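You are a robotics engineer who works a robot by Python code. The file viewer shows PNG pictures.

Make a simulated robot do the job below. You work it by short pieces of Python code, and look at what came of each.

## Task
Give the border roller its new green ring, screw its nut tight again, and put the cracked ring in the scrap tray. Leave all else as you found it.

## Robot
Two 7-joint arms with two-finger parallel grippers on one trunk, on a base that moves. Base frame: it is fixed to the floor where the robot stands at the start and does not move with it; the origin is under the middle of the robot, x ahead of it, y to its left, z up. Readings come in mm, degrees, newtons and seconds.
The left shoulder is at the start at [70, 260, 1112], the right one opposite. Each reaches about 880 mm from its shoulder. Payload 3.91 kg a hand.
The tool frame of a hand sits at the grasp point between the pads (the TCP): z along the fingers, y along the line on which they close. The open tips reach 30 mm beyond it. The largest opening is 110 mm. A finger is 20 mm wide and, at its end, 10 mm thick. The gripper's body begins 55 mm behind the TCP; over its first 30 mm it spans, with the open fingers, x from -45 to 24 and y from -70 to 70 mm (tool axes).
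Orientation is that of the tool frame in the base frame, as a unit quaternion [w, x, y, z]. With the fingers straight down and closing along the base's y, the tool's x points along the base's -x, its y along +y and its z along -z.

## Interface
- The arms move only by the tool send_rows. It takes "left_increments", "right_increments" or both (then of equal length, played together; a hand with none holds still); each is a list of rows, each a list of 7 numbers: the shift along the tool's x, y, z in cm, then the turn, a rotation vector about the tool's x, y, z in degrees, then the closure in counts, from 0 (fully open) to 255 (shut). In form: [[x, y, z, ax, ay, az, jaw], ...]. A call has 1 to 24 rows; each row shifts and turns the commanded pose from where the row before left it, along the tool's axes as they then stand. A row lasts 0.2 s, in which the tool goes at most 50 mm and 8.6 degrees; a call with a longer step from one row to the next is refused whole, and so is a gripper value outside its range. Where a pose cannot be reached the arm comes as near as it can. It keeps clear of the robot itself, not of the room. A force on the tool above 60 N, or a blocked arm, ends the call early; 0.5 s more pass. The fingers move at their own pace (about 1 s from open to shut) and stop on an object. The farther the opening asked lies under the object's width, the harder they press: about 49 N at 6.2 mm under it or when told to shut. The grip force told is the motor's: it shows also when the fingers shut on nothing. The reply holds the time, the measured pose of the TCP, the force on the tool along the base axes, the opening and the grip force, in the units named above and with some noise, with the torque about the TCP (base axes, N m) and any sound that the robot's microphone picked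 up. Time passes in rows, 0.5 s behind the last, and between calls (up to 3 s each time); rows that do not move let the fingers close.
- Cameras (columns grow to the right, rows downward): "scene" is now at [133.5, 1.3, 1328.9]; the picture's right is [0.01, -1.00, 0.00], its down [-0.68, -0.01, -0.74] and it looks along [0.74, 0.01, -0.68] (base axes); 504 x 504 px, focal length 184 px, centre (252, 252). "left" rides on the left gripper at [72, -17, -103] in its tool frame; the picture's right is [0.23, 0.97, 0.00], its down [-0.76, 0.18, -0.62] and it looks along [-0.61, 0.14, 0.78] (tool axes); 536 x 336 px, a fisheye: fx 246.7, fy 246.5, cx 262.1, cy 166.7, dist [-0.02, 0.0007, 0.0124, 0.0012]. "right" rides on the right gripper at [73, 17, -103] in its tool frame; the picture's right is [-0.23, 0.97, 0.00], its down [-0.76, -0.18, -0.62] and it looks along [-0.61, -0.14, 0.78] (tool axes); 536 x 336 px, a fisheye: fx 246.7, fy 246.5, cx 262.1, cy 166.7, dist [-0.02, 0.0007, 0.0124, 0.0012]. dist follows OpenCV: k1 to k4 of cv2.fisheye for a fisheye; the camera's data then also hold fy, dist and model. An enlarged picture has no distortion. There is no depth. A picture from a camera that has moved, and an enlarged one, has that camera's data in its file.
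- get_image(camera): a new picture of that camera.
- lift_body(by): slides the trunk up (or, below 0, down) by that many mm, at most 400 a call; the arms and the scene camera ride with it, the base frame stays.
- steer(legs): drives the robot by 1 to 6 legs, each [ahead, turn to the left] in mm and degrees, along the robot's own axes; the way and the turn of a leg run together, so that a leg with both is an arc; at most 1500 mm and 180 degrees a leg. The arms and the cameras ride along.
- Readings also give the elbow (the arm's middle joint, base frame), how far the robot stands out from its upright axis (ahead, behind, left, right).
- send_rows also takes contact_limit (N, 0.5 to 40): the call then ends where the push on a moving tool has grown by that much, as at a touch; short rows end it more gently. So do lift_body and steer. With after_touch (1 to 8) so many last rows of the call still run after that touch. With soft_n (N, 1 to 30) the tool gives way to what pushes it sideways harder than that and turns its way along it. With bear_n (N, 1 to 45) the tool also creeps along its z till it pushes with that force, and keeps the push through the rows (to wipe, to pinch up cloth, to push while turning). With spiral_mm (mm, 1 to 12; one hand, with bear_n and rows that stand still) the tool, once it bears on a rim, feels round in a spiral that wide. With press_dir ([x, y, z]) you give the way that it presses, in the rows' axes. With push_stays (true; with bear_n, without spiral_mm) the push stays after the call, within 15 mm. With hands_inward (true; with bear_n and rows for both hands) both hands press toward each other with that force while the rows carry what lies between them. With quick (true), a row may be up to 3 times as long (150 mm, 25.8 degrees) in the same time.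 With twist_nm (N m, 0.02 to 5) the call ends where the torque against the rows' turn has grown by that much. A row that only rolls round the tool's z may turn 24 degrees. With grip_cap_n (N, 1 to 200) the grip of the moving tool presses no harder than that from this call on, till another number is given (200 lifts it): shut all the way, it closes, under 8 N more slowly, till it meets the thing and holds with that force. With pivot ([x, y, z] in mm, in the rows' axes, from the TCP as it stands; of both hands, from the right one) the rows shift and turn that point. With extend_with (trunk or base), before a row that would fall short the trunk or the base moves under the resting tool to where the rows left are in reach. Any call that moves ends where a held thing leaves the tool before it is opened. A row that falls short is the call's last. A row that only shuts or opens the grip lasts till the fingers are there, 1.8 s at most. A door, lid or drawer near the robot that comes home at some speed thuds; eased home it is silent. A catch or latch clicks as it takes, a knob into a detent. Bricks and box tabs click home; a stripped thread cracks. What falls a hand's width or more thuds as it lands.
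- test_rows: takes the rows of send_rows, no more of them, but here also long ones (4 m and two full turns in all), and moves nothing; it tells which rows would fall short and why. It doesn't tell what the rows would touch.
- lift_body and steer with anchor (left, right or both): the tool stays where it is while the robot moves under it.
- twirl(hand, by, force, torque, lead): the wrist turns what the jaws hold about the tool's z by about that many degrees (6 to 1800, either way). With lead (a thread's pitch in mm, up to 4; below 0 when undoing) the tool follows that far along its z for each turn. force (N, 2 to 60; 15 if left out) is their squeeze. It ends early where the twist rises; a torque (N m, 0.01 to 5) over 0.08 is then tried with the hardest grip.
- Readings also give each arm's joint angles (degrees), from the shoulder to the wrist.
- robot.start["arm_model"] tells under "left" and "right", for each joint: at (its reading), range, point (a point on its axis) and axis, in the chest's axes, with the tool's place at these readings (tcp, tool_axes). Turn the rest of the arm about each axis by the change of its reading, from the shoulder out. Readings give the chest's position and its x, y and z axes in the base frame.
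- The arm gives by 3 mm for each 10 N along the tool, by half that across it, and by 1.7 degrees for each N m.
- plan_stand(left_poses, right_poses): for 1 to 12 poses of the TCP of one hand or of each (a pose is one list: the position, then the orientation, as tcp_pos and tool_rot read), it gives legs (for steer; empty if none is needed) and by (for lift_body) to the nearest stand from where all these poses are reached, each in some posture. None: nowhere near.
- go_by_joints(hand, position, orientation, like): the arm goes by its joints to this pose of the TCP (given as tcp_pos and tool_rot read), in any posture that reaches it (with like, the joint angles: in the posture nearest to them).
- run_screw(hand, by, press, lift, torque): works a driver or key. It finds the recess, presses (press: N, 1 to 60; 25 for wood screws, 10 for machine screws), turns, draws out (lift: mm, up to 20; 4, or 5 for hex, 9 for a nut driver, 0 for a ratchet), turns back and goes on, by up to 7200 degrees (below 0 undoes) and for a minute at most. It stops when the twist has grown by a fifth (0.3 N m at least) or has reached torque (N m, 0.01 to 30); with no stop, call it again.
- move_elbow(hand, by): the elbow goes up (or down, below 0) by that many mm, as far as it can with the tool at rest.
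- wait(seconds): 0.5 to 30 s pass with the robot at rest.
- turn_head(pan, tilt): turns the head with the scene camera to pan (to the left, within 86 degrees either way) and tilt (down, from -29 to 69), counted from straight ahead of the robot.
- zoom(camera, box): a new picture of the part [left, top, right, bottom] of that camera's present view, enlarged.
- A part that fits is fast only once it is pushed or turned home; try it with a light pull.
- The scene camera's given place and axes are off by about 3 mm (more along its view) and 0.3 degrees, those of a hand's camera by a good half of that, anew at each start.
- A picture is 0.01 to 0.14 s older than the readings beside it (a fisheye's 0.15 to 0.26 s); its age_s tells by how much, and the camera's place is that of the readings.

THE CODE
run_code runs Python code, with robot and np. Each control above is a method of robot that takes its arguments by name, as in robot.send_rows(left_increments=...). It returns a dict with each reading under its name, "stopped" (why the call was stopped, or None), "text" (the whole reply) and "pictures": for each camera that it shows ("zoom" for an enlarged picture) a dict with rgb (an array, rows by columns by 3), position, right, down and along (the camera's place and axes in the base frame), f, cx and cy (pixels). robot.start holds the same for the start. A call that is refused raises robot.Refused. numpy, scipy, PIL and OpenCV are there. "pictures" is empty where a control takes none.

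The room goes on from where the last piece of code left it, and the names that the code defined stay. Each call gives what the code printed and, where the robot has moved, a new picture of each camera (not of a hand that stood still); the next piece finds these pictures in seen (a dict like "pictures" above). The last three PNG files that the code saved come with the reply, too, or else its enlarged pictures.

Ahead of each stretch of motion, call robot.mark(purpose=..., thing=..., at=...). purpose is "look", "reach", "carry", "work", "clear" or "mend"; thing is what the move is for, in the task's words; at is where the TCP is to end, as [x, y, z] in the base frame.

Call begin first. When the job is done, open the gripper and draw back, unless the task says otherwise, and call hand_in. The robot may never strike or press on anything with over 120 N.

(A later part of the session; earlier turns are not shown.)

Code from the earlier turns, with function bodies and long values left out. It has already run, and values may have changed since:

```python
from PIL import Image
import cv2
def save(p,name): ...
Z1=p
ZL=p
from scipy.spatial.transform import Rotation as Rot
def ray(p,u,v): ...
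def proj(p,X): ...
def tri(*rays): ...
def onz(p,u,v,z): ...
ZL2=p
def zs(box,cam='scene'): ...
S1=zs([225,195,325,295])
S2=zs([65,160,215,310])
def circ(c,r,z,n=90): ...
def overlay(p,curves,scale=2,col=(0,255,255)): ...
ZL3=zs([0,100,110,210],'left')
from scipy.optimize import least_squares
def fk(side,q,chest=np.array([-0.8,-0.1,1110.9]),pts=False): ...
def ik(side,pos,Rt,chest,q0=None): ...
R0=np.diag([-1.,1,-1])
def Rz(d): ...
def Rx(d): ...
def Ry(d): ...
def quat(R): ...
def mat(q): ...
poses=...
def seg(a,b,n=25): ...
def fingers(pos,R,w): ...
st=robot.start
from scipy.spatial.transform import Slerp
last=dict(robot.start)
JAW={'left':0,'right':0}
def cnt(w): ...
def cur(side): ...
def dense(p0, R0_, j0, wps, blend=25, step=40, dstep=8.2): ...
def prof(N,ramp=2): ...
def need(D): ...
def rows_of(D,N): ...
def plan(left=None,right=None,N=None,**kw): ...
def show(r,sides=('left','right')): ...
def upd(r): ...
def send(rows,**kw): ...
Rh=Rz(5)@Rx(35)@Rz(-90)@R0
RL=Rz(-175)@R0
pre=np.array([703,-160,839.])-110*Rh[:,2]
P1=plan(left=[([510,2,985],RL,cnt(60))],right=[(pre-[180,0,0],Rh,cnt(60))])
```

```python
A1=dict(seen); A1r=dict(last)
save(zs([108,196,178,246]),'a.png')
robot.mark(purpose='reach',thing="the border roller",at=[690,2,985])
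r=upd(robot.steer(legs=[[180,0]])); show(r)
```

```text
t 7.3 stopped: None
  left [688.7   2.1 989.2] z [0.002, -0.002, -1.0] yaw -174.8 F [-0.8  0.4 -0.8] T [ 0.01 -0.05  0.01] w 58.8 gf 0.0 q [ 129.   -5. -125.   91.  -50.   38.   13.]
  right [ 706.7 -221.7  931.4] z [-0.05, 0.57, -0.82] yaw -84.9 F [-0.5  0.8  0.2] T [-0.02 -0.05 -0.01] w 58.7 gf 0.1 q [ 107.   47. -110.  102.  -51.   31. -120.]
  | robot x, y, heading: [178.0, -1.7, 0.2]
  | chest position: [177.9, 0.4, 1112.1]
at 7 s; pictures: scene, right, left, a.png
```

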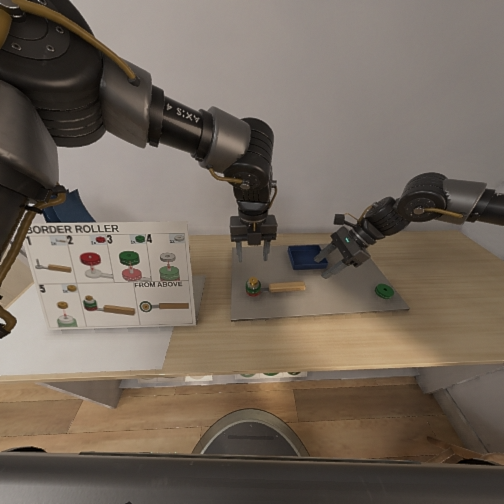

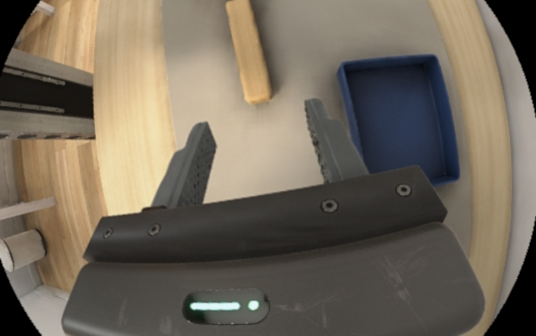

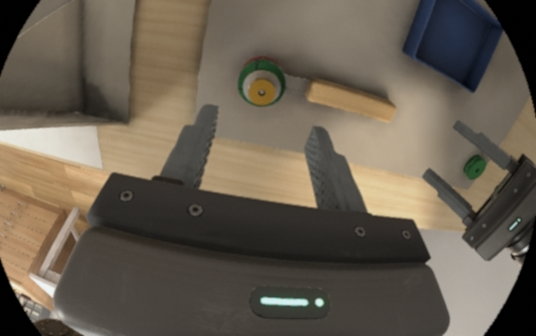

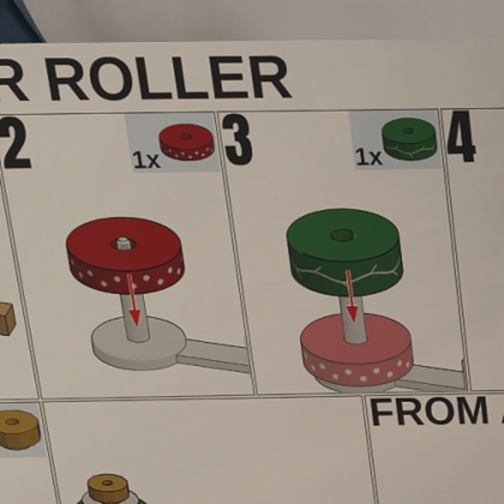

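```python
r=robot.get_image(camera='left'); print(r.keys()); print(r['text'])
for c in ('left','right','scene'):
    print(c,seen[c]['position'],np.round(seen[c]['along'],4).tolist())
for i in range(3):
    p=robot.get_image(camera='left')['pictures']['left']; print(p['position'],np.round(p['along'],4).tolist())
B_L=zs([226,48,298,120],'left'); save(B_L,'a.png')
B_S=zs([238,271,270,303]); B_N=zs([368,275,400,307]); Image.fromarray(np.hstack([B_S['rgb'],B_N['rgb']])).save('b.png')
B_R=zs([190,0,310,120],'right'); B_LH=zs([290,45,400,155],'left'); Image.fromarray(np.hstack([B_R['rgb'],B_LH['rgb']])).save('c.png')
```

```text
dict_keys(['stopped', 'text', 'taken', 'pictures'])
taken
left [ 758.2   26.5 1090.7] [-0.5916, -0.1961, -0.7821]
right [ 724.1 -219.2 1057. ] [-0.1339, -0.0624, -0.989]
scene [ 311.4    1.6 1328.8] [0.7392, 0.0115, -0.6733]
[ 758.2   26.5 1090.7] [-0.5916, -0.1961, -0.7821]
[ 758.2   26.5 1090.7] [-0.5916, -0.1961, -0.7821]
[ 758.2   26.5 1090.7] [-0.5916, -0.1961, -0.7821]
at 7 s; pictures: a.png, b.png, c.png
```

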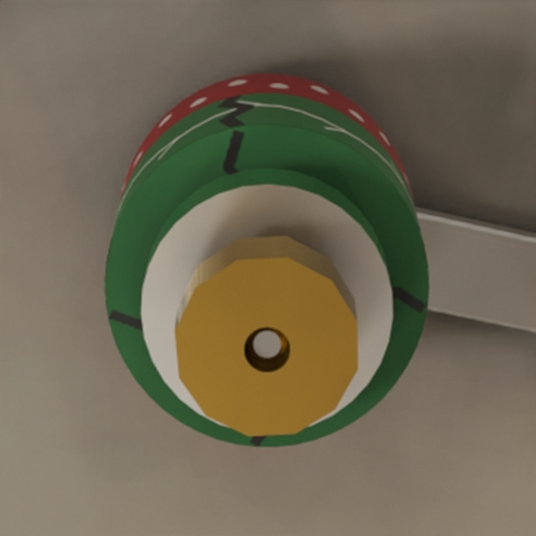

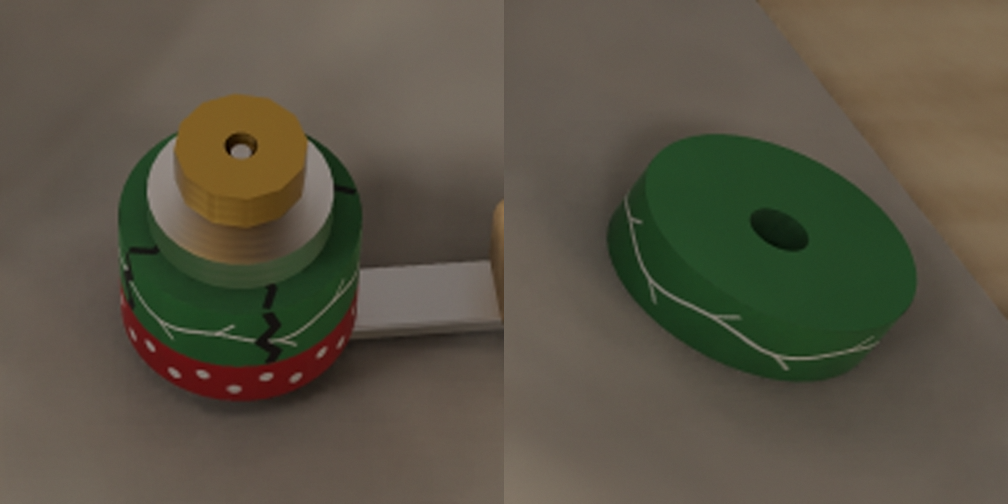

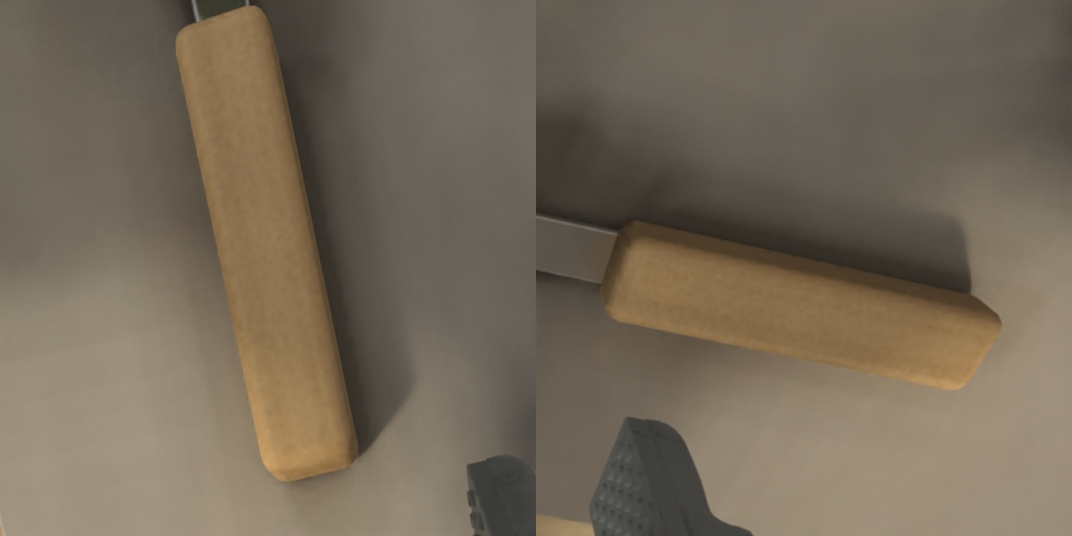

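```python
print('nut',tri(ray(B_L,267,349.5),ray(B_S,241,146)), tri(ray(B_L,267,349.5),ray(ZL2,232,347.5)),tri(ray(Z1,248,153.5),ray(B_S,241,146)))
print('stud',tri(ray(B_L,266.5,344),ray(B_S,241,152)))
print('new ring',onz(B_N,779-504,229,823))
def mount(p,rd,side):
    R=mat(rd[side+'_tool_rot']);t=np.array(rd[side+'_tcp_pos'])
    return R.T@(p['position']-t), R.T@np.stack([p['right'],p['down'],p['along']],1)
for side in ('left','right'):
    for p,rd in [(st['pictures'][side],st),(A1[side],A1r),(seen[side],last)]:
        t,R=mount(p,rd,side);print(side,t,Rot.from_matrix(R).as_rotvec(degrees=True))
FZ={}
FZ['l0']=zs([180,95,240,155],'left');FZ['l1']=zs([290,115,350,175],'left');FZ['r0']=zs([175,110,235,170],'right');FZ['r1']=zs([285,88,345,148],'right')
Image.fromarray(np.hstack([FZ['l0']['rgb'],FZ['l1']['rgb']])).save('a.png')
Image.fromarray(np.hstack([FZ['r0']['rgb'],FZ['r1']['rgb']])).save('b.png')
B1=dict(seen)
```

```text
nut (array([678.14,   1.6 , 875.38]), [np.float64(1.624648524757659), np.float64(1.6246485247576576)]) (array([681.78,   4.46, 871.67]), [np.float64(6.584439301895057), np.float64(6.584439301895014)]) (array([681.84,   2.82, 870.45]), [np.float64(0.4065834936498004), np.float64(0.40658349364980007)])
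stud (array([678.16,   1.63, 873.46]), [np.float64(1.5812987464351174), np.float64(1.5812987464350832)])
new ring [ 687.86 -437.7   823.  ]
left [  71.8   -18.1  -101.76] [-32.61 -25.81  73.65]
left [  73.03  -19.75 -102.65] [-32.55 -25.84  73.76]
left [  71.61  -17.84 -101.4 ] [-32.54 -25.91  73.82]
right [  72.66   18.25 -102.31] [-27.3  -34.6   98.87]
right [  71.62   17.62 -102.61] [-27.45 -34.54  98.57]
right [  72.66   17.7  -102.43] [-27.54 -34.44  98.88]
at 7 s; pictures: a.png, b.png
```

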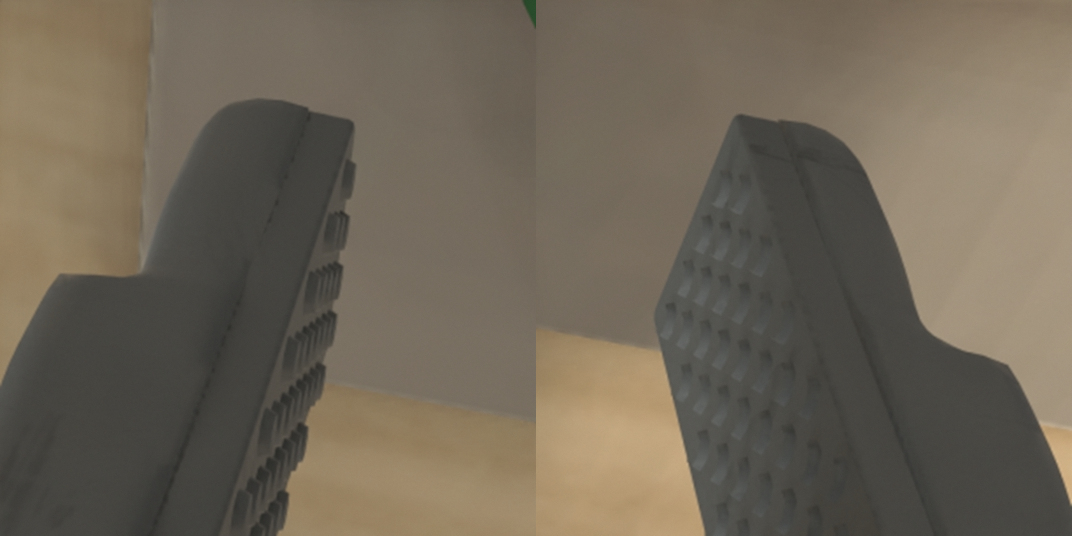

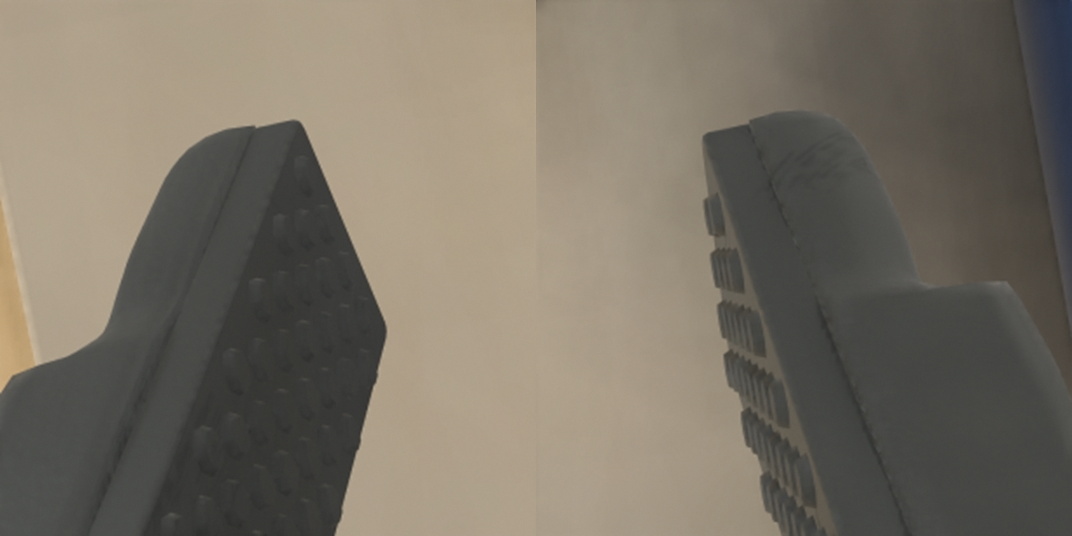

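```python
print({k:v for k,v in B_L.items() if k!='rgb'})
print({k:v for k,v in B_S.items() if k!='rgb'})
o,d=ray(ZL2,232,347.5); print('raw px of ZL2 ray',proj(st['pictures']['left'],o+400*d))
o,d=ray(B_L,267,349.5); print('raw px of B_L ray',proj(B1['left'],o+400*d))
def crop(p,box,s=8): 
    return cv2.resize(p['rgb'][box[1]:box[3],box[0]:box[2]],None,fx=s,fy=s,interpolation=cv2.INTER_CUBIC)
Image.fromarray(np.hstack([crop(st['pictures']['left'],[20,100,84,164]),crop(B1['left'],[230,52,294,116])])).save('a.png')
B_T=zs([282,232,332,282]); B_LT=zs([395,0,505,110],'left'); B_RT=zs([325,45,470,190],'right')
Image.fromarray(np.hstack([np.pad(B_T['rgb'],((0,32),(0,32),(0,0))),B_LT['rgb'],B_RT['rgb']])).save('b.png')
B_M=zs([180,285,250,355]); B_LM=zs([110,80,210,180],'left'); B_LN=zs([455,147,495,187],'left')
Image.fromarray(np.hstack([np.pad(B_M['rgb'],((0,32),(0,32),(0,0))),B_LM['rgb'],B_LN['rgb']])).save('c.png')
```

```text
{'position': array([ 758.2,   26.5, 1090.7]), 'right': array([ 0.31, -0.95,  0.  ]), 'down': array([-0.74, -0.24,  0.62]), 'along': array([-0.59, -0.2 , -0.78]), 'f': 1585.9, 'cx': 268.2, 'cy': 840.1, 'age_s': 0.217}
{'position': array([ 311.4,    1.6, 1328.8]), 'right': array([ 0.02, -1.  ,  0.  ]), 'down': array([-0.67, -0.01, -0.74]), 'along': array([ 0.74,  0.01, -0.67]), 'f': 2899.1, 'cx': 220.5, 'cy': -299.2, 'age_s': 0.031}
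raw px of ZL2 ray [[ 45.46 143.24]]
raw px of B_L ray [[261.93  92.89]]
at 7 s; pictures: a.png, b.png, c.png
```

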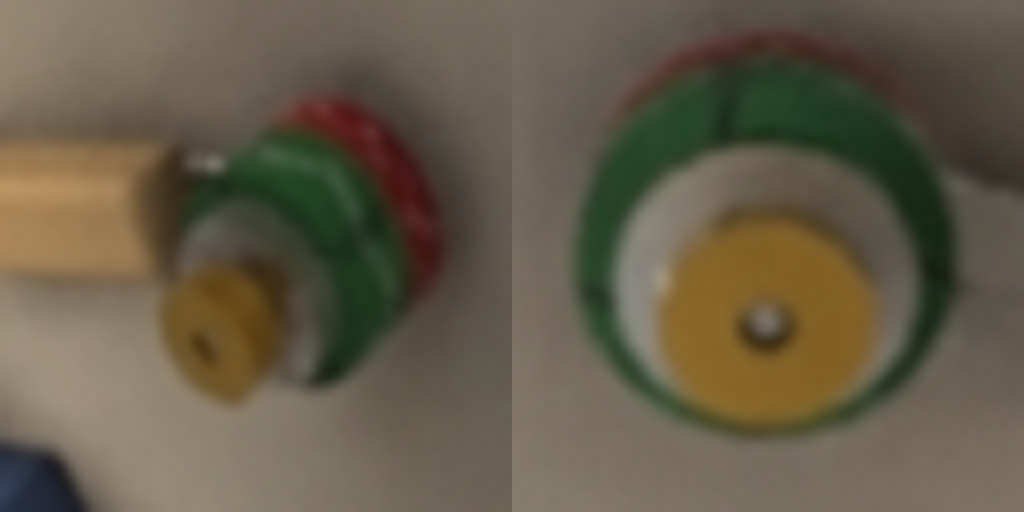

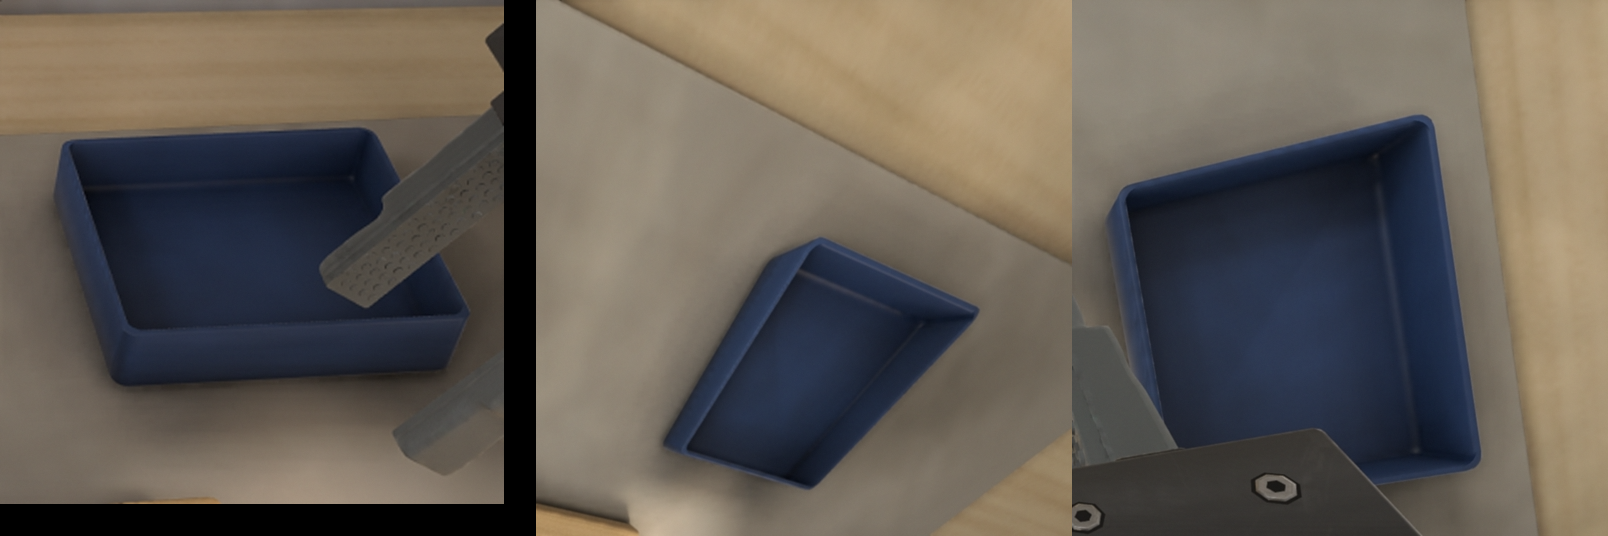

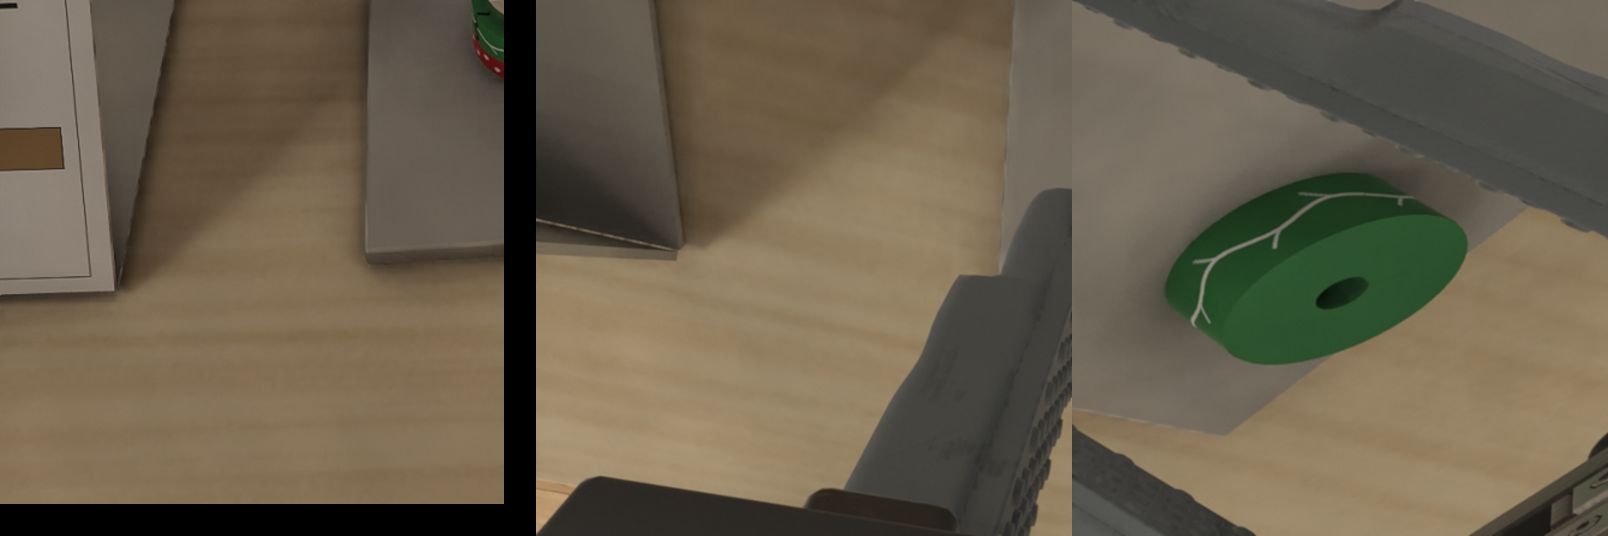

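```python
B_SL=zs([232,232,276,276]); B_SR=zs([305,246,345,286]); B_LR=zs([410,112,480,182],'left')
Image.fromarray(np.hstack([np.pad(B_SL['rgb'],((0,32),(0,32),(0,0))),np.pad(B_SR['rgb'],((0,32),(0,32),(0,0))),B_LR['rgb']])).save('a.png')
FZ['R0']=zs([130,110,210,190],'right');FZ['R1']=zs([325,80,405,160],'right');FZ['L0']=zs([120,85,200,165],'left');FZ['L1']=zs([320,120,400,200],'left')
```

```text
at 7 s; pictures: a.png
```

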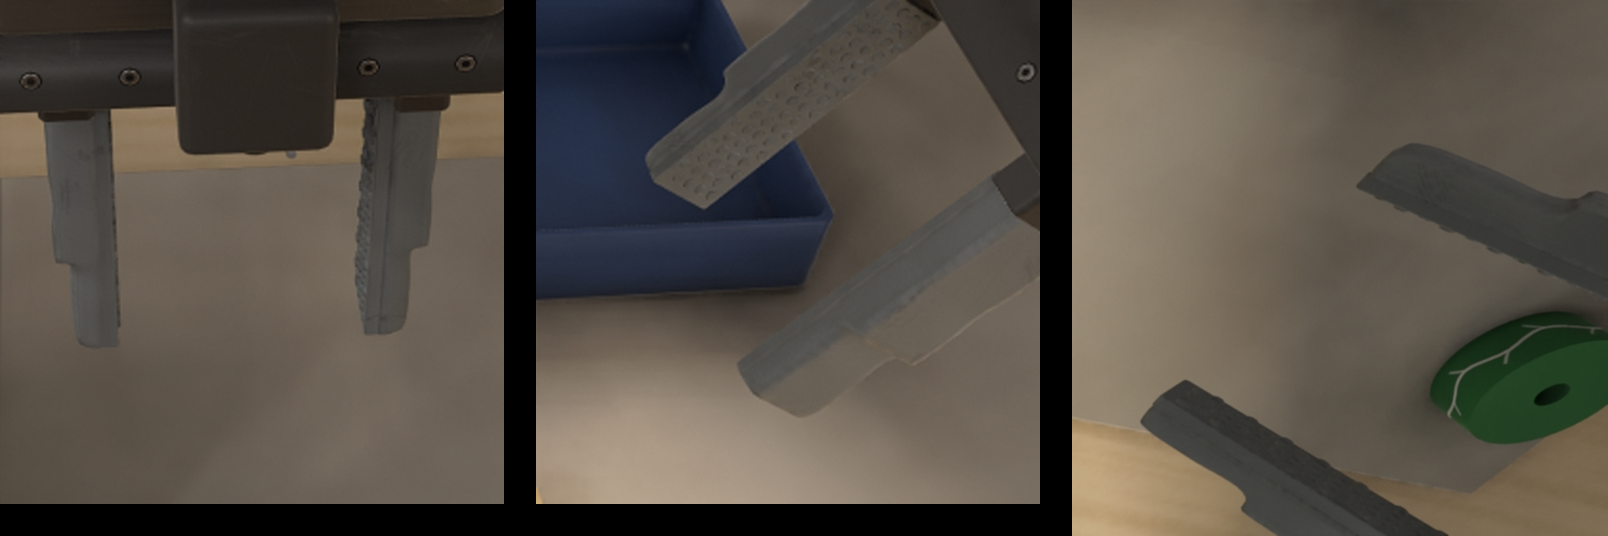

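```python
def camR(p):
    M=np.stack([p['right'],p['down'],p['along']],1);U,_,V=np.linalg.svd(M);return U@V
Ms={}
Mir=np.diag([1,-1,1.]);Mc=np.diag([-1,1,1.])
Rl=[mount(p,rd,'left')[1] for p,rd in [(st['pictures']['left'],st),(A1['left'],A1r),(B1['left'],last)]]+[Mir@mount(p,rd,'right')[1]@Mc for p,rd in [(st['pictures']['right'],st),(A1['right'],A1r),(B1['right'],last)]]
Rm=Rot.from_matrix(np.array(Rl)).mean().as_matrix(); print(Rm.round(4).tolist())
Ms['left']=(np.array([72.5,-17.3,-102.6]),Rm);Ms['right']=(np.array([72.5,17.3,-102.6]),Mir@Rm@Mc)
def toolpose(p,side):
    t,R=Ms[side];Rt=camR(p)@R.T;return p['position']-Rt@t,Rt
for side in ('left','right'):
    for p,rd in [(st['pictures'][side],st),(A1[side],A1r),(B1[side],last)]:
        t,R=toolpose(p,side);print(side,t,rd[side+'_tcp_pos'],R[:,2].round(4).tolist())
# observations: (camera, picture, uv, point)   point: name or ('f',side,sidepicture,sx,sy,width)
OBS=[('scene',Z1,(248,153.5),'nut'),('left',ZL2,(232,347.5),'nut'),('scene',B_S,(241,146),'nut'),('left',B_L,(267,349.5),'nut'),
('scene',S1,(55,398),'matFL'),('left',ZL3,(441,53),'matFL'),('scene',B_M,(366,251),'matFL'),
('scene',S1,(317,200),'tFL'),('left',ZL3,(167,301),'tFL'),('scene',B_T,(128,330),'tFL'),('left',B_LT,(148,449),'tFL'),('right',B_RT,(53,189),'tFL'),
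('scene',S1,(294,133),'tBL'),('left',ZL3,(262,401),'tBL'),('scene',B_T,(66,143),'tBL'),('left',B_LT,(284,240),'tBL'),('right',B_RT,(356,119),'tBL'),
('scene',S1,(426,130),'tBR'),('left',ZL3,(98,387),'tBR'),('scene',B_T,(370,129),'tBR'),('left',B_LT,(441,311),'tBR'),('right',B_RT,(404,465),'tBR'),
('scene',S1,(459,195),'tFR'),('scene',B_T,(466,314),'tFR'),('left',B_LT,(275,488),'tFR'),
('scene',B_N,(275.5,229.5),'new'),('left',B_LN,(270,293),'new'),
('scene',S2,(479,395),'sheet'),('left',ZL,(359,355),'sheet'),('scene',B_M,(116,291),'sheet'),('left',B_LM,(140,260),'sheet')]
PL,PR=B1['left'],B1['right']
OBS+=[('left',FZ['l0'],(355,121),('f','left',PL,1,-1,58.8)),('left',FZ['l1'],(201,112),('f','left',PL,1,1,58.8)),('left',FZ['l1'],(118,314),('f','left',PL,-1,1,58.8)),
('right',FZ['r0'],(300,118),('f','right',PR,1,-1,58.7)),('right',FZ['r0'],(388,328),('f','right',PR,-1,-1,58.7)),('right',FZ['r1'],(167,133),('f','right',PR,1,1,58.7)),
('right',FZ['R0'],(305,162),('f','right',PR,1,-1,109.9)),('right',FZ['R0'],(379,299),('f','right',PR,-1,-1,109.9)),('right',FZ['R1'],(127,151),('f','right',PR,1,1,109.9)),('right',FZ['R1'],(126,307),('f','right',PR,-1,1,109.9)),
('left',FZ['L0'],(409,156),('f','left',PL,1,-1,109.8)),('left',FZ['L0'],(407,300),('f','left',PL,-1,-1,109.8)),('left',FZ['L1'],(168,123),('f','left',PL,1,1,109.8)),('left',FZ['L1'],(100,254),('f','left',PL,-1,1,109.8)),
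('scene',B_SL,(118,346),('f','left',PL,-1,-1,58.8)),('scene',B_SL,(364,335),('f','left',PL,-1,1,58.8)),
('scene',B_SR,(115,179),('f','right',PR,1,1,58.7)),('scene',B_SR,(169,210),('f','right',PR,-1,1,58.7)),
('left',B_LR,(284,186),('f','right',PR,1,1,58.7)),('left',B_LR,(81,405),('f','right',PR,1,-1,58.7)),('left',B_LR,(113,379),('f','right',PR,-1,-1,58.7))]
CAL={c:np.zeros(6) for c in ('scene','left','right')}
def fix(p,cam,cal=None):
    c=(cal or CAL)[cam];R=camR(p);R2=R@Rot.from_rotvec(c[3:],degrees=True).as_matrix()
    q=dict(p);q['position']=p['position']+R@c[:3];q['right'],q['down'],q['along']=R2.T;return q
def bundle(OBS,verbose=True,odo=0.5):
    names=sorted({o[3] for o in OBS if isinstance(o[3],str)})
    X0=[tri(*[ray(o[1],*o[2]) for o in OBS if o[3]==n])[0] for n in names]
    def un(x): return {c:x[6*i:6*i+6] for i,c in enumerate(('scene','left','right'))},x[18:21],x[21:24],dict(zip(names,x[24:].reshape(-1,3)))
    def res(x,rep=False):
        cal,(a,b,c),od,X=un(x);out=[]
        for cam,p,uv,pt in OBS:
            q=fix(p,cam,cal);o,d=ray(q,*uv)
            if np.allclose(p['position'],st['pictures'][cam]['position']):
                Q=Rz(od[2]);o=Q@o+[od[0],od[1],0];d=Q@d
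            if isinstance(pt,str): W=X[pt];sg=0.35 if pt.startswith(('nut','new','stud','p_')) else 1.0
            else:
                t,R=toolpose(pt[2],pt[1]);W=t+R@np.array([pt[3]*a,pt[4]*(pt[5]/2+b),c]);sg=0.25 if cam==pt[1] else 0.5
            e=np.cross(d,np.cross(W-o,d));out+=list(e/sg)
            if rep and np.linalg.norm(e)>1.5*sg: print('   big',cam,pt if isinstance(pt,str) else pt[3:],e)
        for cam in cal:
            k=1 if cam=='scene' else .6
            out+=list(cal[cam]/(k*np.array([3,3,5,.3,.3,.3])))
        out+=[(a-10)/1,(b-.5)/1,(c-30)/.7]+list(od/[odo,odo,odo/10])
        return np.array(out)
    s=least_squares(res,np.r_[np.zeros(18),10,.5,30,0,0,0,np.ravel(X0)])
    cal,abc,od,X=un(s.x);sd=np.sqrt(np.diag(np.linalg.inv(s.jac.T@s.jac)))
    if verbose:
        res(s.x,True);print('cost',s.cost,cal,abc,od)
        for i,n in enumerate(names): print(n,X[n],sd[24+3*i:27+3*i])
    return cal,X
cal,X=bundle(OBS)
cal2,X2=bundle(OBS,odo=5)
```

```text
[[0.2274, -0.7611, -0.6075], [0.9738, 0.178, 0.1416], [0.0004, -0.6238, 0.7816]]
left [558.15 300.9  987.23] [557.4, 301.5, 988.0] [-0.0012, 0.0008, -1.0]
left [509.69   2.78 985.86] [509.4, 0.3, 985.8] [-0.0001, -0.0022, -1.0]
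left [687.65   2.68 988.05] [688.7, 2.1, 989.2] [0.0013, -0.0018, -1.0]
right [ 359.15 -141.73 1006.12] [359.5, -142.4, 1006.5] [0.0005, 0.0009, -1.0]
right [ 528.43 -222.62  929.48] [527.9, -221.9, 930.0] [-0.0502, 0.5715, -0.819]
right [ 707.28 -221.36  931.32] [706.7, -221.7, 931.4] [-0.0469, 0.5706, -0.8199]
   big scene nut [0.07 0.52 0.09]
   big left nut [-0.63 -0.48  0.04]
   big left nut [ 0.51 -0.13 -0.17]
   big left (-1, -1, 109.8) [-0.15 -0.39  0.01]
   big scene (-1, -1, 58.8) [-0.65 -0.23 -0.67]
   big scene (-1, 1, 58.8) [-0.45 -1.11 -0.38]
   big scene (-1, 1, 58.7) [0.87 0.58 0.59]
   big left (1, -1, 58.7) [ 1.95 -0.2  -0.7 ]
   big left (-1, -1, 58.7) [-0.73 -0.03  0.35]
cost 54.46606314308619 {'scene': array([ 3.82,  3.46, -0.69,  0.44, -0.22, -0.17]), 'left': array([ 0.22,  0.84, -7.81,  0.34, -0.31,  0.06]), 'right': array([ 2.02,  1.93, -2.14, -0.  , -0.03, -0.08])} [ 9.83  1.54 30.59] [-0.91 -0.21 -0.02]
matFL [578.04  65.58 813.25] [1.01 0.72 1.59]
new [ 683.47 -430.86  833.22] [0.5  1.2  0.94]
nut [680.8    1.52 873.38] [0.29 0.27 0.68]
sheet [561.51 166.71 810.63] [0.68 0.62 1.15]
tBL [ 883.3  -139.49  846.34] [0.98 0.68 1.06]
tBR [ 896.73 -265.35  843.3 ] [1.16 1.   1.15]
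tFL [ 779.41 -147.93  844.75] [0.68 0.64 0.97]
tFR [ 789.   -271.53  845.7 ] [1.07 1.13 1.32]
   big scene nut [0.21 0.46 0.26]
   big left nut [-0.46 -0.37  0.05]
   big scene (-1, -1, 58.8) [-0.49 -0.29 -0.51]
   big scene (-1, 1, 58.8) [-0.32 -0.96 -0.26]
   big scene (-1, 1, 58.7) [0.86 0.73 0.52]
   big left (1, -1, 58.7) [ 1.93 -0.18 -0.72]
   big left (-1, -1, 58.7) [-0.76  0.    0.33]
cost 49.99662729238319 {'scene': array([ 4.39,  3.98, -2.12,  0.5 , -0.28, -0.2 ]), 'left': array([ 0.04,  0.74, -7.87,  0.25, -0.24,  0.01]), 'right': array([ 1.99,  2.06, -2.26, -0.01, -0.02, -0.08])} [ 9.83  1.51 30.32] [-2.33 -0.91  0.02]
matFL [577.28  65.52 813.1 ] [1.06 0.75 1.59]
new [ 683.67 -431.54  833.36] [0.51 1.24 0.94]
nut [680.4    1.41 873.27] [0.33 0.28 0.69]
sheet [560.59 166.73 810.43] [0.77 0.64 1.16]
tBL [ 883.42 -139.51  846.37] [0.99 0.69 1.06]
tBR [ 897.09 -265.6   843.24] [1.17 1.03 1.15]
tFL [ 779.41 -148.1   844.7 ] [0.69 0.65 0.97]
tFR [ 789.24 -272.04  845.58] [1.08 1.18 1.33]
at 7 s; pictures: none, as the robot has not moved
```

```python
CAMS=('scene','left','right')
CAL={c:np.zeros(7) for c in CAMS}
def fix(p,cam,cal=None):
    c=(cal or CAL)[cam];R=camR(p);R2=R@Rot.from_rotvec(c[3:6],degrees=True).as_matrix()
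    q=dict(p);q['position']=p['position']+R@c[:3];q['right'],q['down'],q['along']=R2.T;q['f']=p['f']*(1+c[6]/100)
    if 'fy' in p: q['fy']=p['fy']*(1+c[6]/100)
    return q
def key(p): return tuple(np.round(p['position'],1))+tuple(np.round(p['along'],4))
def bundle(OBS,verbose=True,sf=0.01,sp=0.4,sr=0.05,extra=None,only=None):
    names=sorted({o[3] for o in OBS if isinstance(o[3],str)})
    keys=sorted({key(o[1]) for o in OBS}|{key(o[3][2]) for o in OBS if not isinstance(o[3],str)})
    X0=[tri(*[ray(o[1],*o[2]) for o in OBS if isinstance(o[3],str) and o[3]==n])[0] for n in names]
    n0=24;n1=n0+3*len(names)
    def un(x): return {c:x[7*i:7*i+7] for i,c in enumerate(CAMS)},x[21:24],dict(zip(names,x[n0:n1].reshape(-1,3))),dict(zip(keys,x[n1:].reshape(-1,6)))
    pre=[(cam,key(p),p['position'],camR(p),np.array([(uv[0]-p['cx'])/p['f'],(uv[1]-p['cy'])/p['f']]),pt,None if isinstance(pt,str) else (key(pt[2]),pt[2]['position'],camR(pt[2]))) for cam,p,uv,pt in OBS]
    def res(x,rep=False):
        cal,(a,b,c),X,S=un(x);out=[]
        RS={k:Rot.from_rotvec(v[3:],degrees=True).as_matrix() for k,v in S.items()}
        RC={k:Rot.from_rotvec(v[3:6],degrees=True).as_matrix() for k,v in cal.items()}
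        for cam,k,pos,R,xy,pt,h in pre:
            R=RS[k]@R;o=pos+S[k][:3]+R@cal[cam][:3];d=R@RC[cam]@np.r_[xy/(1+cal[cam][6]/100),1];d/=np.linalg.norm(d)
            if h is None: W=X[pt];sg=0.25 if pt.startswith(('nut','new','stud','p_')) else 1.0
            else:
                t,Rm_=Ms[pt[1]];Rt=RS[h[0]]@h[2]@Rm_.T;W=h[1]+S[h[0]][:3]+Rt@(np.array([pt[3]*a,pt[4]*(pt[5]/2+b),c])-t);sg=0.2 if cam==pt[1] else 0.5
            e=(W-o)-d*((W-o)@d);out+=list(e/sg)
            if rep and np.linalg.norm(e)>1.5*sg: print('   big',cam,pt if h is None else pt[3:],e)
        for cam in cal:
            k=1 if cam=='scene' else .6
            out+=list(cal[cam]/np.r_[k*np.array([3,3,8,.3,.3,.3]),sf])
        out+=[(a-10)/1,(b-1)/1,(c-30)/.5]
        for v in S.values(): out+=list(v/[sp,sp,sp,sr,sr,sr])
        if extra: out+=extra(X)
        return np.array(out)
    s=least_squares(res,np.r_[np.zeros(21),10,.5,30,np.ravel(X0),np.zeros(6*len(keys))])
    cal,abc,X,S=un(s.x);sd=np.sqrt(np.diag(np.linalg.inv(s.jac.T@s.jac)))
    if verbose:
        res(s.x,True);print('cost',s.cost,cal,abc)
        for i,n in enumerate(names):
            if only is None or n.startswith(only): print(n,X[n],sd[n0+3*i:n0+3+3*i])
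    return cal,X,S
OBS=[o for o in OBS if not (o[1] is B_LR and o[2]==(81,405))]
cal,X,S=bundle(OBS); print(np.array(list(S.values())))
cal2,X2,S2_=bundle(OBS,sf=1,only='n')
CAL=cal
# handle outline from the right camera
q=fix(B_R,'right')
for z in (832,):
    a=[onz(q,*uv,z) for uv in [(183,80),(257,440)]];print('near edge',a)
for z in (820,):
    a=[onz(q,*uv,z) for uv in [(279,60),(353,420)]];print('far edge',a)
print('ends',onz(q,222,14,832),onz(q,315,476,820))
```

```text
big left nut [-0.26 -0.26  0.09]
   big scene tBL [-0.36 -1.63 -0.09]
   big left (-1, -1, 109.8) [-0.23 -0.33  0.07]
   big scene (-1, 1, 58.7) [0.7  0.58 0.41]
cost 34.1979356286849 {'scene': array([ 1.02,  1.46, -0.46,  0.28,  0.02, -0.01, -0.  ]), 'left': array([ 0.3 ,  0.52, -7.19,  0.16, -0.37,  0.21, -0.  ]), 'right': array([ 1.93,  2.12, -1.77,  0.01, -0.  , -0.06, -0.  ])} [ 9.78  1.28 30.13]
matFL [578.21  66.37 814.43] [1.04 0.79 1.61]
new [ 682.07 -431.3   833.37] [0.65 1.31 1.  ]
nut [680.89   1.81 873.93] [0.35 0.38 0.65]
sheet [562.34 167.16 811.43] [0.74 0.72 1.21]
tBL [ 882.41 -139.86  846.74] [1.07 0.74 1.12]
tBR [ 895.41 -265.49  843.75] [1.28 1.08 1.23]
tFL [ 778.91 -148.05  845.02] [0.76 0.7  1.01]
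tFR [ 788.17 -271.59  845.84] [1.14 1.2  1.36]
[[-0.04  0.17  0.03  0.02  0.    0.01]
 [ 0.02 -0.19 -0.04 -0.02 -0.01 -0.01]
 [-0.49 -0.54  0.3  -0.06  0.01 -0.05]
 [-0.24  0.08 -0.5   0.01  0.01  0.01]
 [ 0.74  0.47  0.22 -0.01 -0.04 -0.01]]
   big scene tBL [-0.37 -1.66 -0.1 ]
   big left (-1, -1, 109.8) [-0.23 -0.28  0.08]
   big scene (-1, -1, 58.8) [-0.34 -0.6  -0.39]
   big scene (-1, 1, 58.7) [0.62 0.69 0.28]
cost 31.57396043512184 {'scene': array([ 0.82,  0.73,  1.89,  0.2 ,  0.03, -0.12, -0.47]), 'left': array([ 0.18,  0.55, -5.13,  0.19, -0.34,  0.23, -0.99]), 'right': array([ 1.95,  2.06, -1.14,  0.01, -0.  , -0.06, -0.16])} [ 9.74  1.15 30.09]
new [ 682.58 -432.25  833.71] [0.69 1.39 1.01]
nut [680.84   1.72 873.65] [0.36 0.39 0.66]
near edge [array([675.11, -67.4 , 832.  ]), array([ 684.99, -164.46,  832.  ])]
far edge [array([700.21, -59.01, 820.  ]), array([ 711.02, -159.54,  820.  ])]
ends [687.56 -52.8  832.  ] [ 698.58 -173.77  820.  ]
at 7 s; pictures: none, as the robot has not moved
```

```python
def ortho(p,cam,c,z,half=30,s=12):
    # top view: picture up = +x, picture right = -y
    q=fix(p,cam);n=int(2*half*s);g=(np.arange(n)+.5)/s-half
    U,V=np.meshgrid(g,g);W=np.stack([c[0]-V.ravel(),c[1]-U.ravel(),np.full(n*n,z)],1)
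    uv=(proj(q,W)-.5).astype(np.float32).reshape(n,n,2)
    return cv2.remap(p['rgb'],uv[...,0],uv[...,1],cv2.INTER_CUBIC)
q=fix(B_L,'left');c0=onz(q,267,349.5,873.7)
V=np.array([onz(q,*uv,873.7) for uv in [(357,371),(335,412),(297,435),(251,436),(208,413),(182,374)]])-c0
ang=np.degrees(np.arctan2(V[:,1],V[:,0]));print(c0,ang%30,np.linalg.norm(V,axis=1))
flat=np.degrees(np.angle(np.exp(1j*np.radians(ang*12)).mean()))/12+15
yawN=flat-90-30*round((flat-90+170)/30);print('yaw',yawN)
HP={'left':B1['left'],'right':B1['right']}
def cur(side):
    p=robot.get_image(camera=side)['pictures'][side];t,R=toolpose(p,side)
    return .75*t+.25*np.array(last[side+'_tcp_pos']),Slerp([0,1],Rot.from_matrix([R,mat(last[side+'_tool_rot'])]))(.25).as_matrix()
Rh=Rz(6)@Rx(35)@Rz(-90)@R0; PH=np.array([698.0,-162,849.])
P=plan(left=[([680.8,1.7,918],Rz(yawN)@R0,cnt(40))],right=[(PH,Rh,cnt(42))],step=18)
print(len(P['left_increments']),robot.test_rows(**P)['text'])
robot.mark(purpose='reach',thing="the border roller's handle",at=PH.tolist())
r=send(P)
print(cur('left')[0],cur('right')[0])
C_R=zs([190,30,330,170],'right');C_S=zs([270,262,320,312]);save(C_R,'a.png');save(C_S,'b.png')
```

```text
[679.69   1.42 873.7 ] [4.07 4.52 6.69 7.55 5.6  4.28] [13.46 13.8  13.81 13.44 12.99 12.9 ]
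yaw -159.5545137528222
8 every row is in reach
t 9.4 stopped: None
  left [683.2   0.5 915.4] z [-0.004, -0.001, -1.0] yaw -159.4 F [0.5 0.4 0.6] T [ 0.   -0.03 -0.04] w 40.0 gf 0.0 q [ 120.   -5. -124.   94.  -52.   28.   30.]
  right [ 698.8 -161.7  845.9] z [-0.067, 0.569, -0.819] yaw -84.0 F [0.5 0.1 0.2] T [-0.01  0.01  0.02] w 42.0 gf 0.0 q [  96.   41. -110.  103.  -44.   20. -119.]
  | left joints allow a turn about the tool's z of: [210.0, -150.0]
  | right joints allow a turn about the tool's z of: [300.0, -60.0]
  | robot x, y, heading: [177.9, -1.7, 0.2]
  | chest position: [182.1, 0.1, 1110.6]
[683.18   0.71 915.11] [ 699.36 -161.91  846.71]
at 9 s; pictures: scene, right, left, a.png, b.png
```

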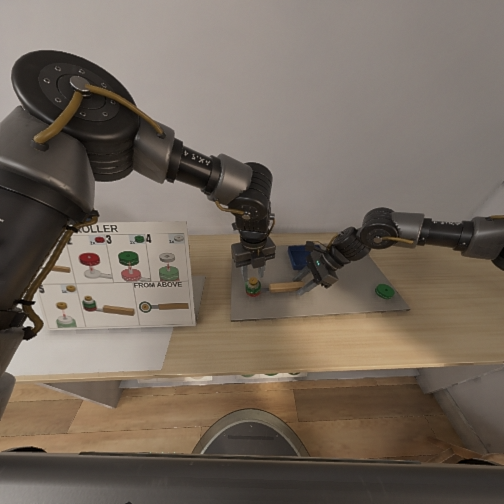

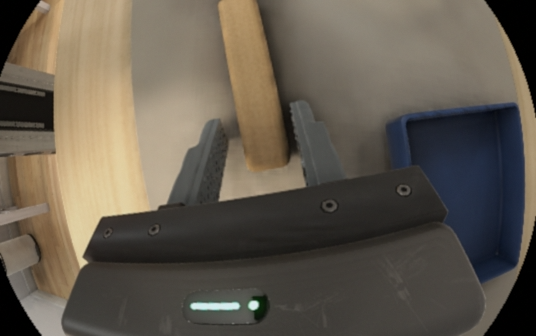

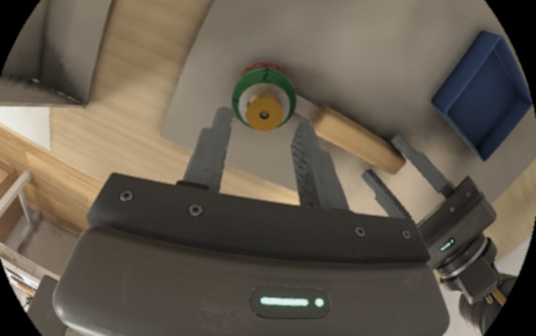

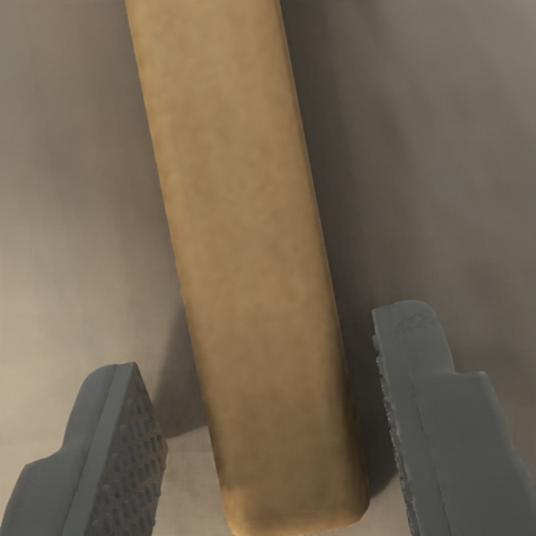

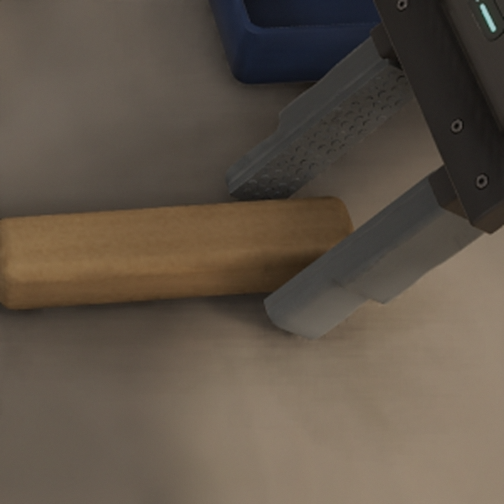

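```python
C1=dict(seen)
C_L=zs([224,62,304,142],'left');C_S2=zs([238,272,270,304]);C_N=zs([368,276,400,308])
Image.fromarray(cv2.resize(C_L['rgb'],None,fx=2,fy=2,interpolation=cv2.INTER_CUBIC)).save('a.png')
Image.fromarray(np.hstack([C_S2['rgb'],C_N['rgb']])).save('b.png')
C_SL=zs([234,258,274,298]);C_LR=zs([350,125,420,195],'left')
Image.fromarray(np.hstack([np.pad(C_SL['rgb'],((0,32),(0,32),(0,0))),C_LR['rgb']])).save('c.png')
q=fix(C_R,'right');t,R=toolpose(C_R,'right')
print('near edge',[(R.T@(onz(q,*uv,833)-t)) for uv in [(127,20),(175,262),(222,495)]])
print('far edge',[(R.T@(onz(q,*uv,819)-t)) for uv in [(283,20),(328,262),(366,480)]])
print('near edge',[(onz(q,*uv,833)) for uv in [(127,20),(175,262),(222,495)]])
print('far edge',[(onz(q,*uv,819)) for uv in [(283,20),(328,262),(366,480)]])
```

```text
near edge [array([ 58.68, -10.44,  58.1 ]), array([ 24.39, -10.19,  34.15]), array([-9.63, -9.8 , 10.39])]
far edge [array([51.24, 15.49, 69.8 ]), array([14.52, 15.62, 44.15]), array([-19.44,  15.28,  20.43])]
near edge [array([680.57, -82.15, 833.  ]), array([ 685.19, -123.72,  833.  ]), array([ 689.92, -164.94,  833.  ])]
far edge [array([706.21, -78.85, 819.  ]), array([ 711.03, -123.38,  819.  ]), array([ 715.02, -164.61,  819.  ])]
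at 9 s; pictures: a.png, b.png, c.png
```

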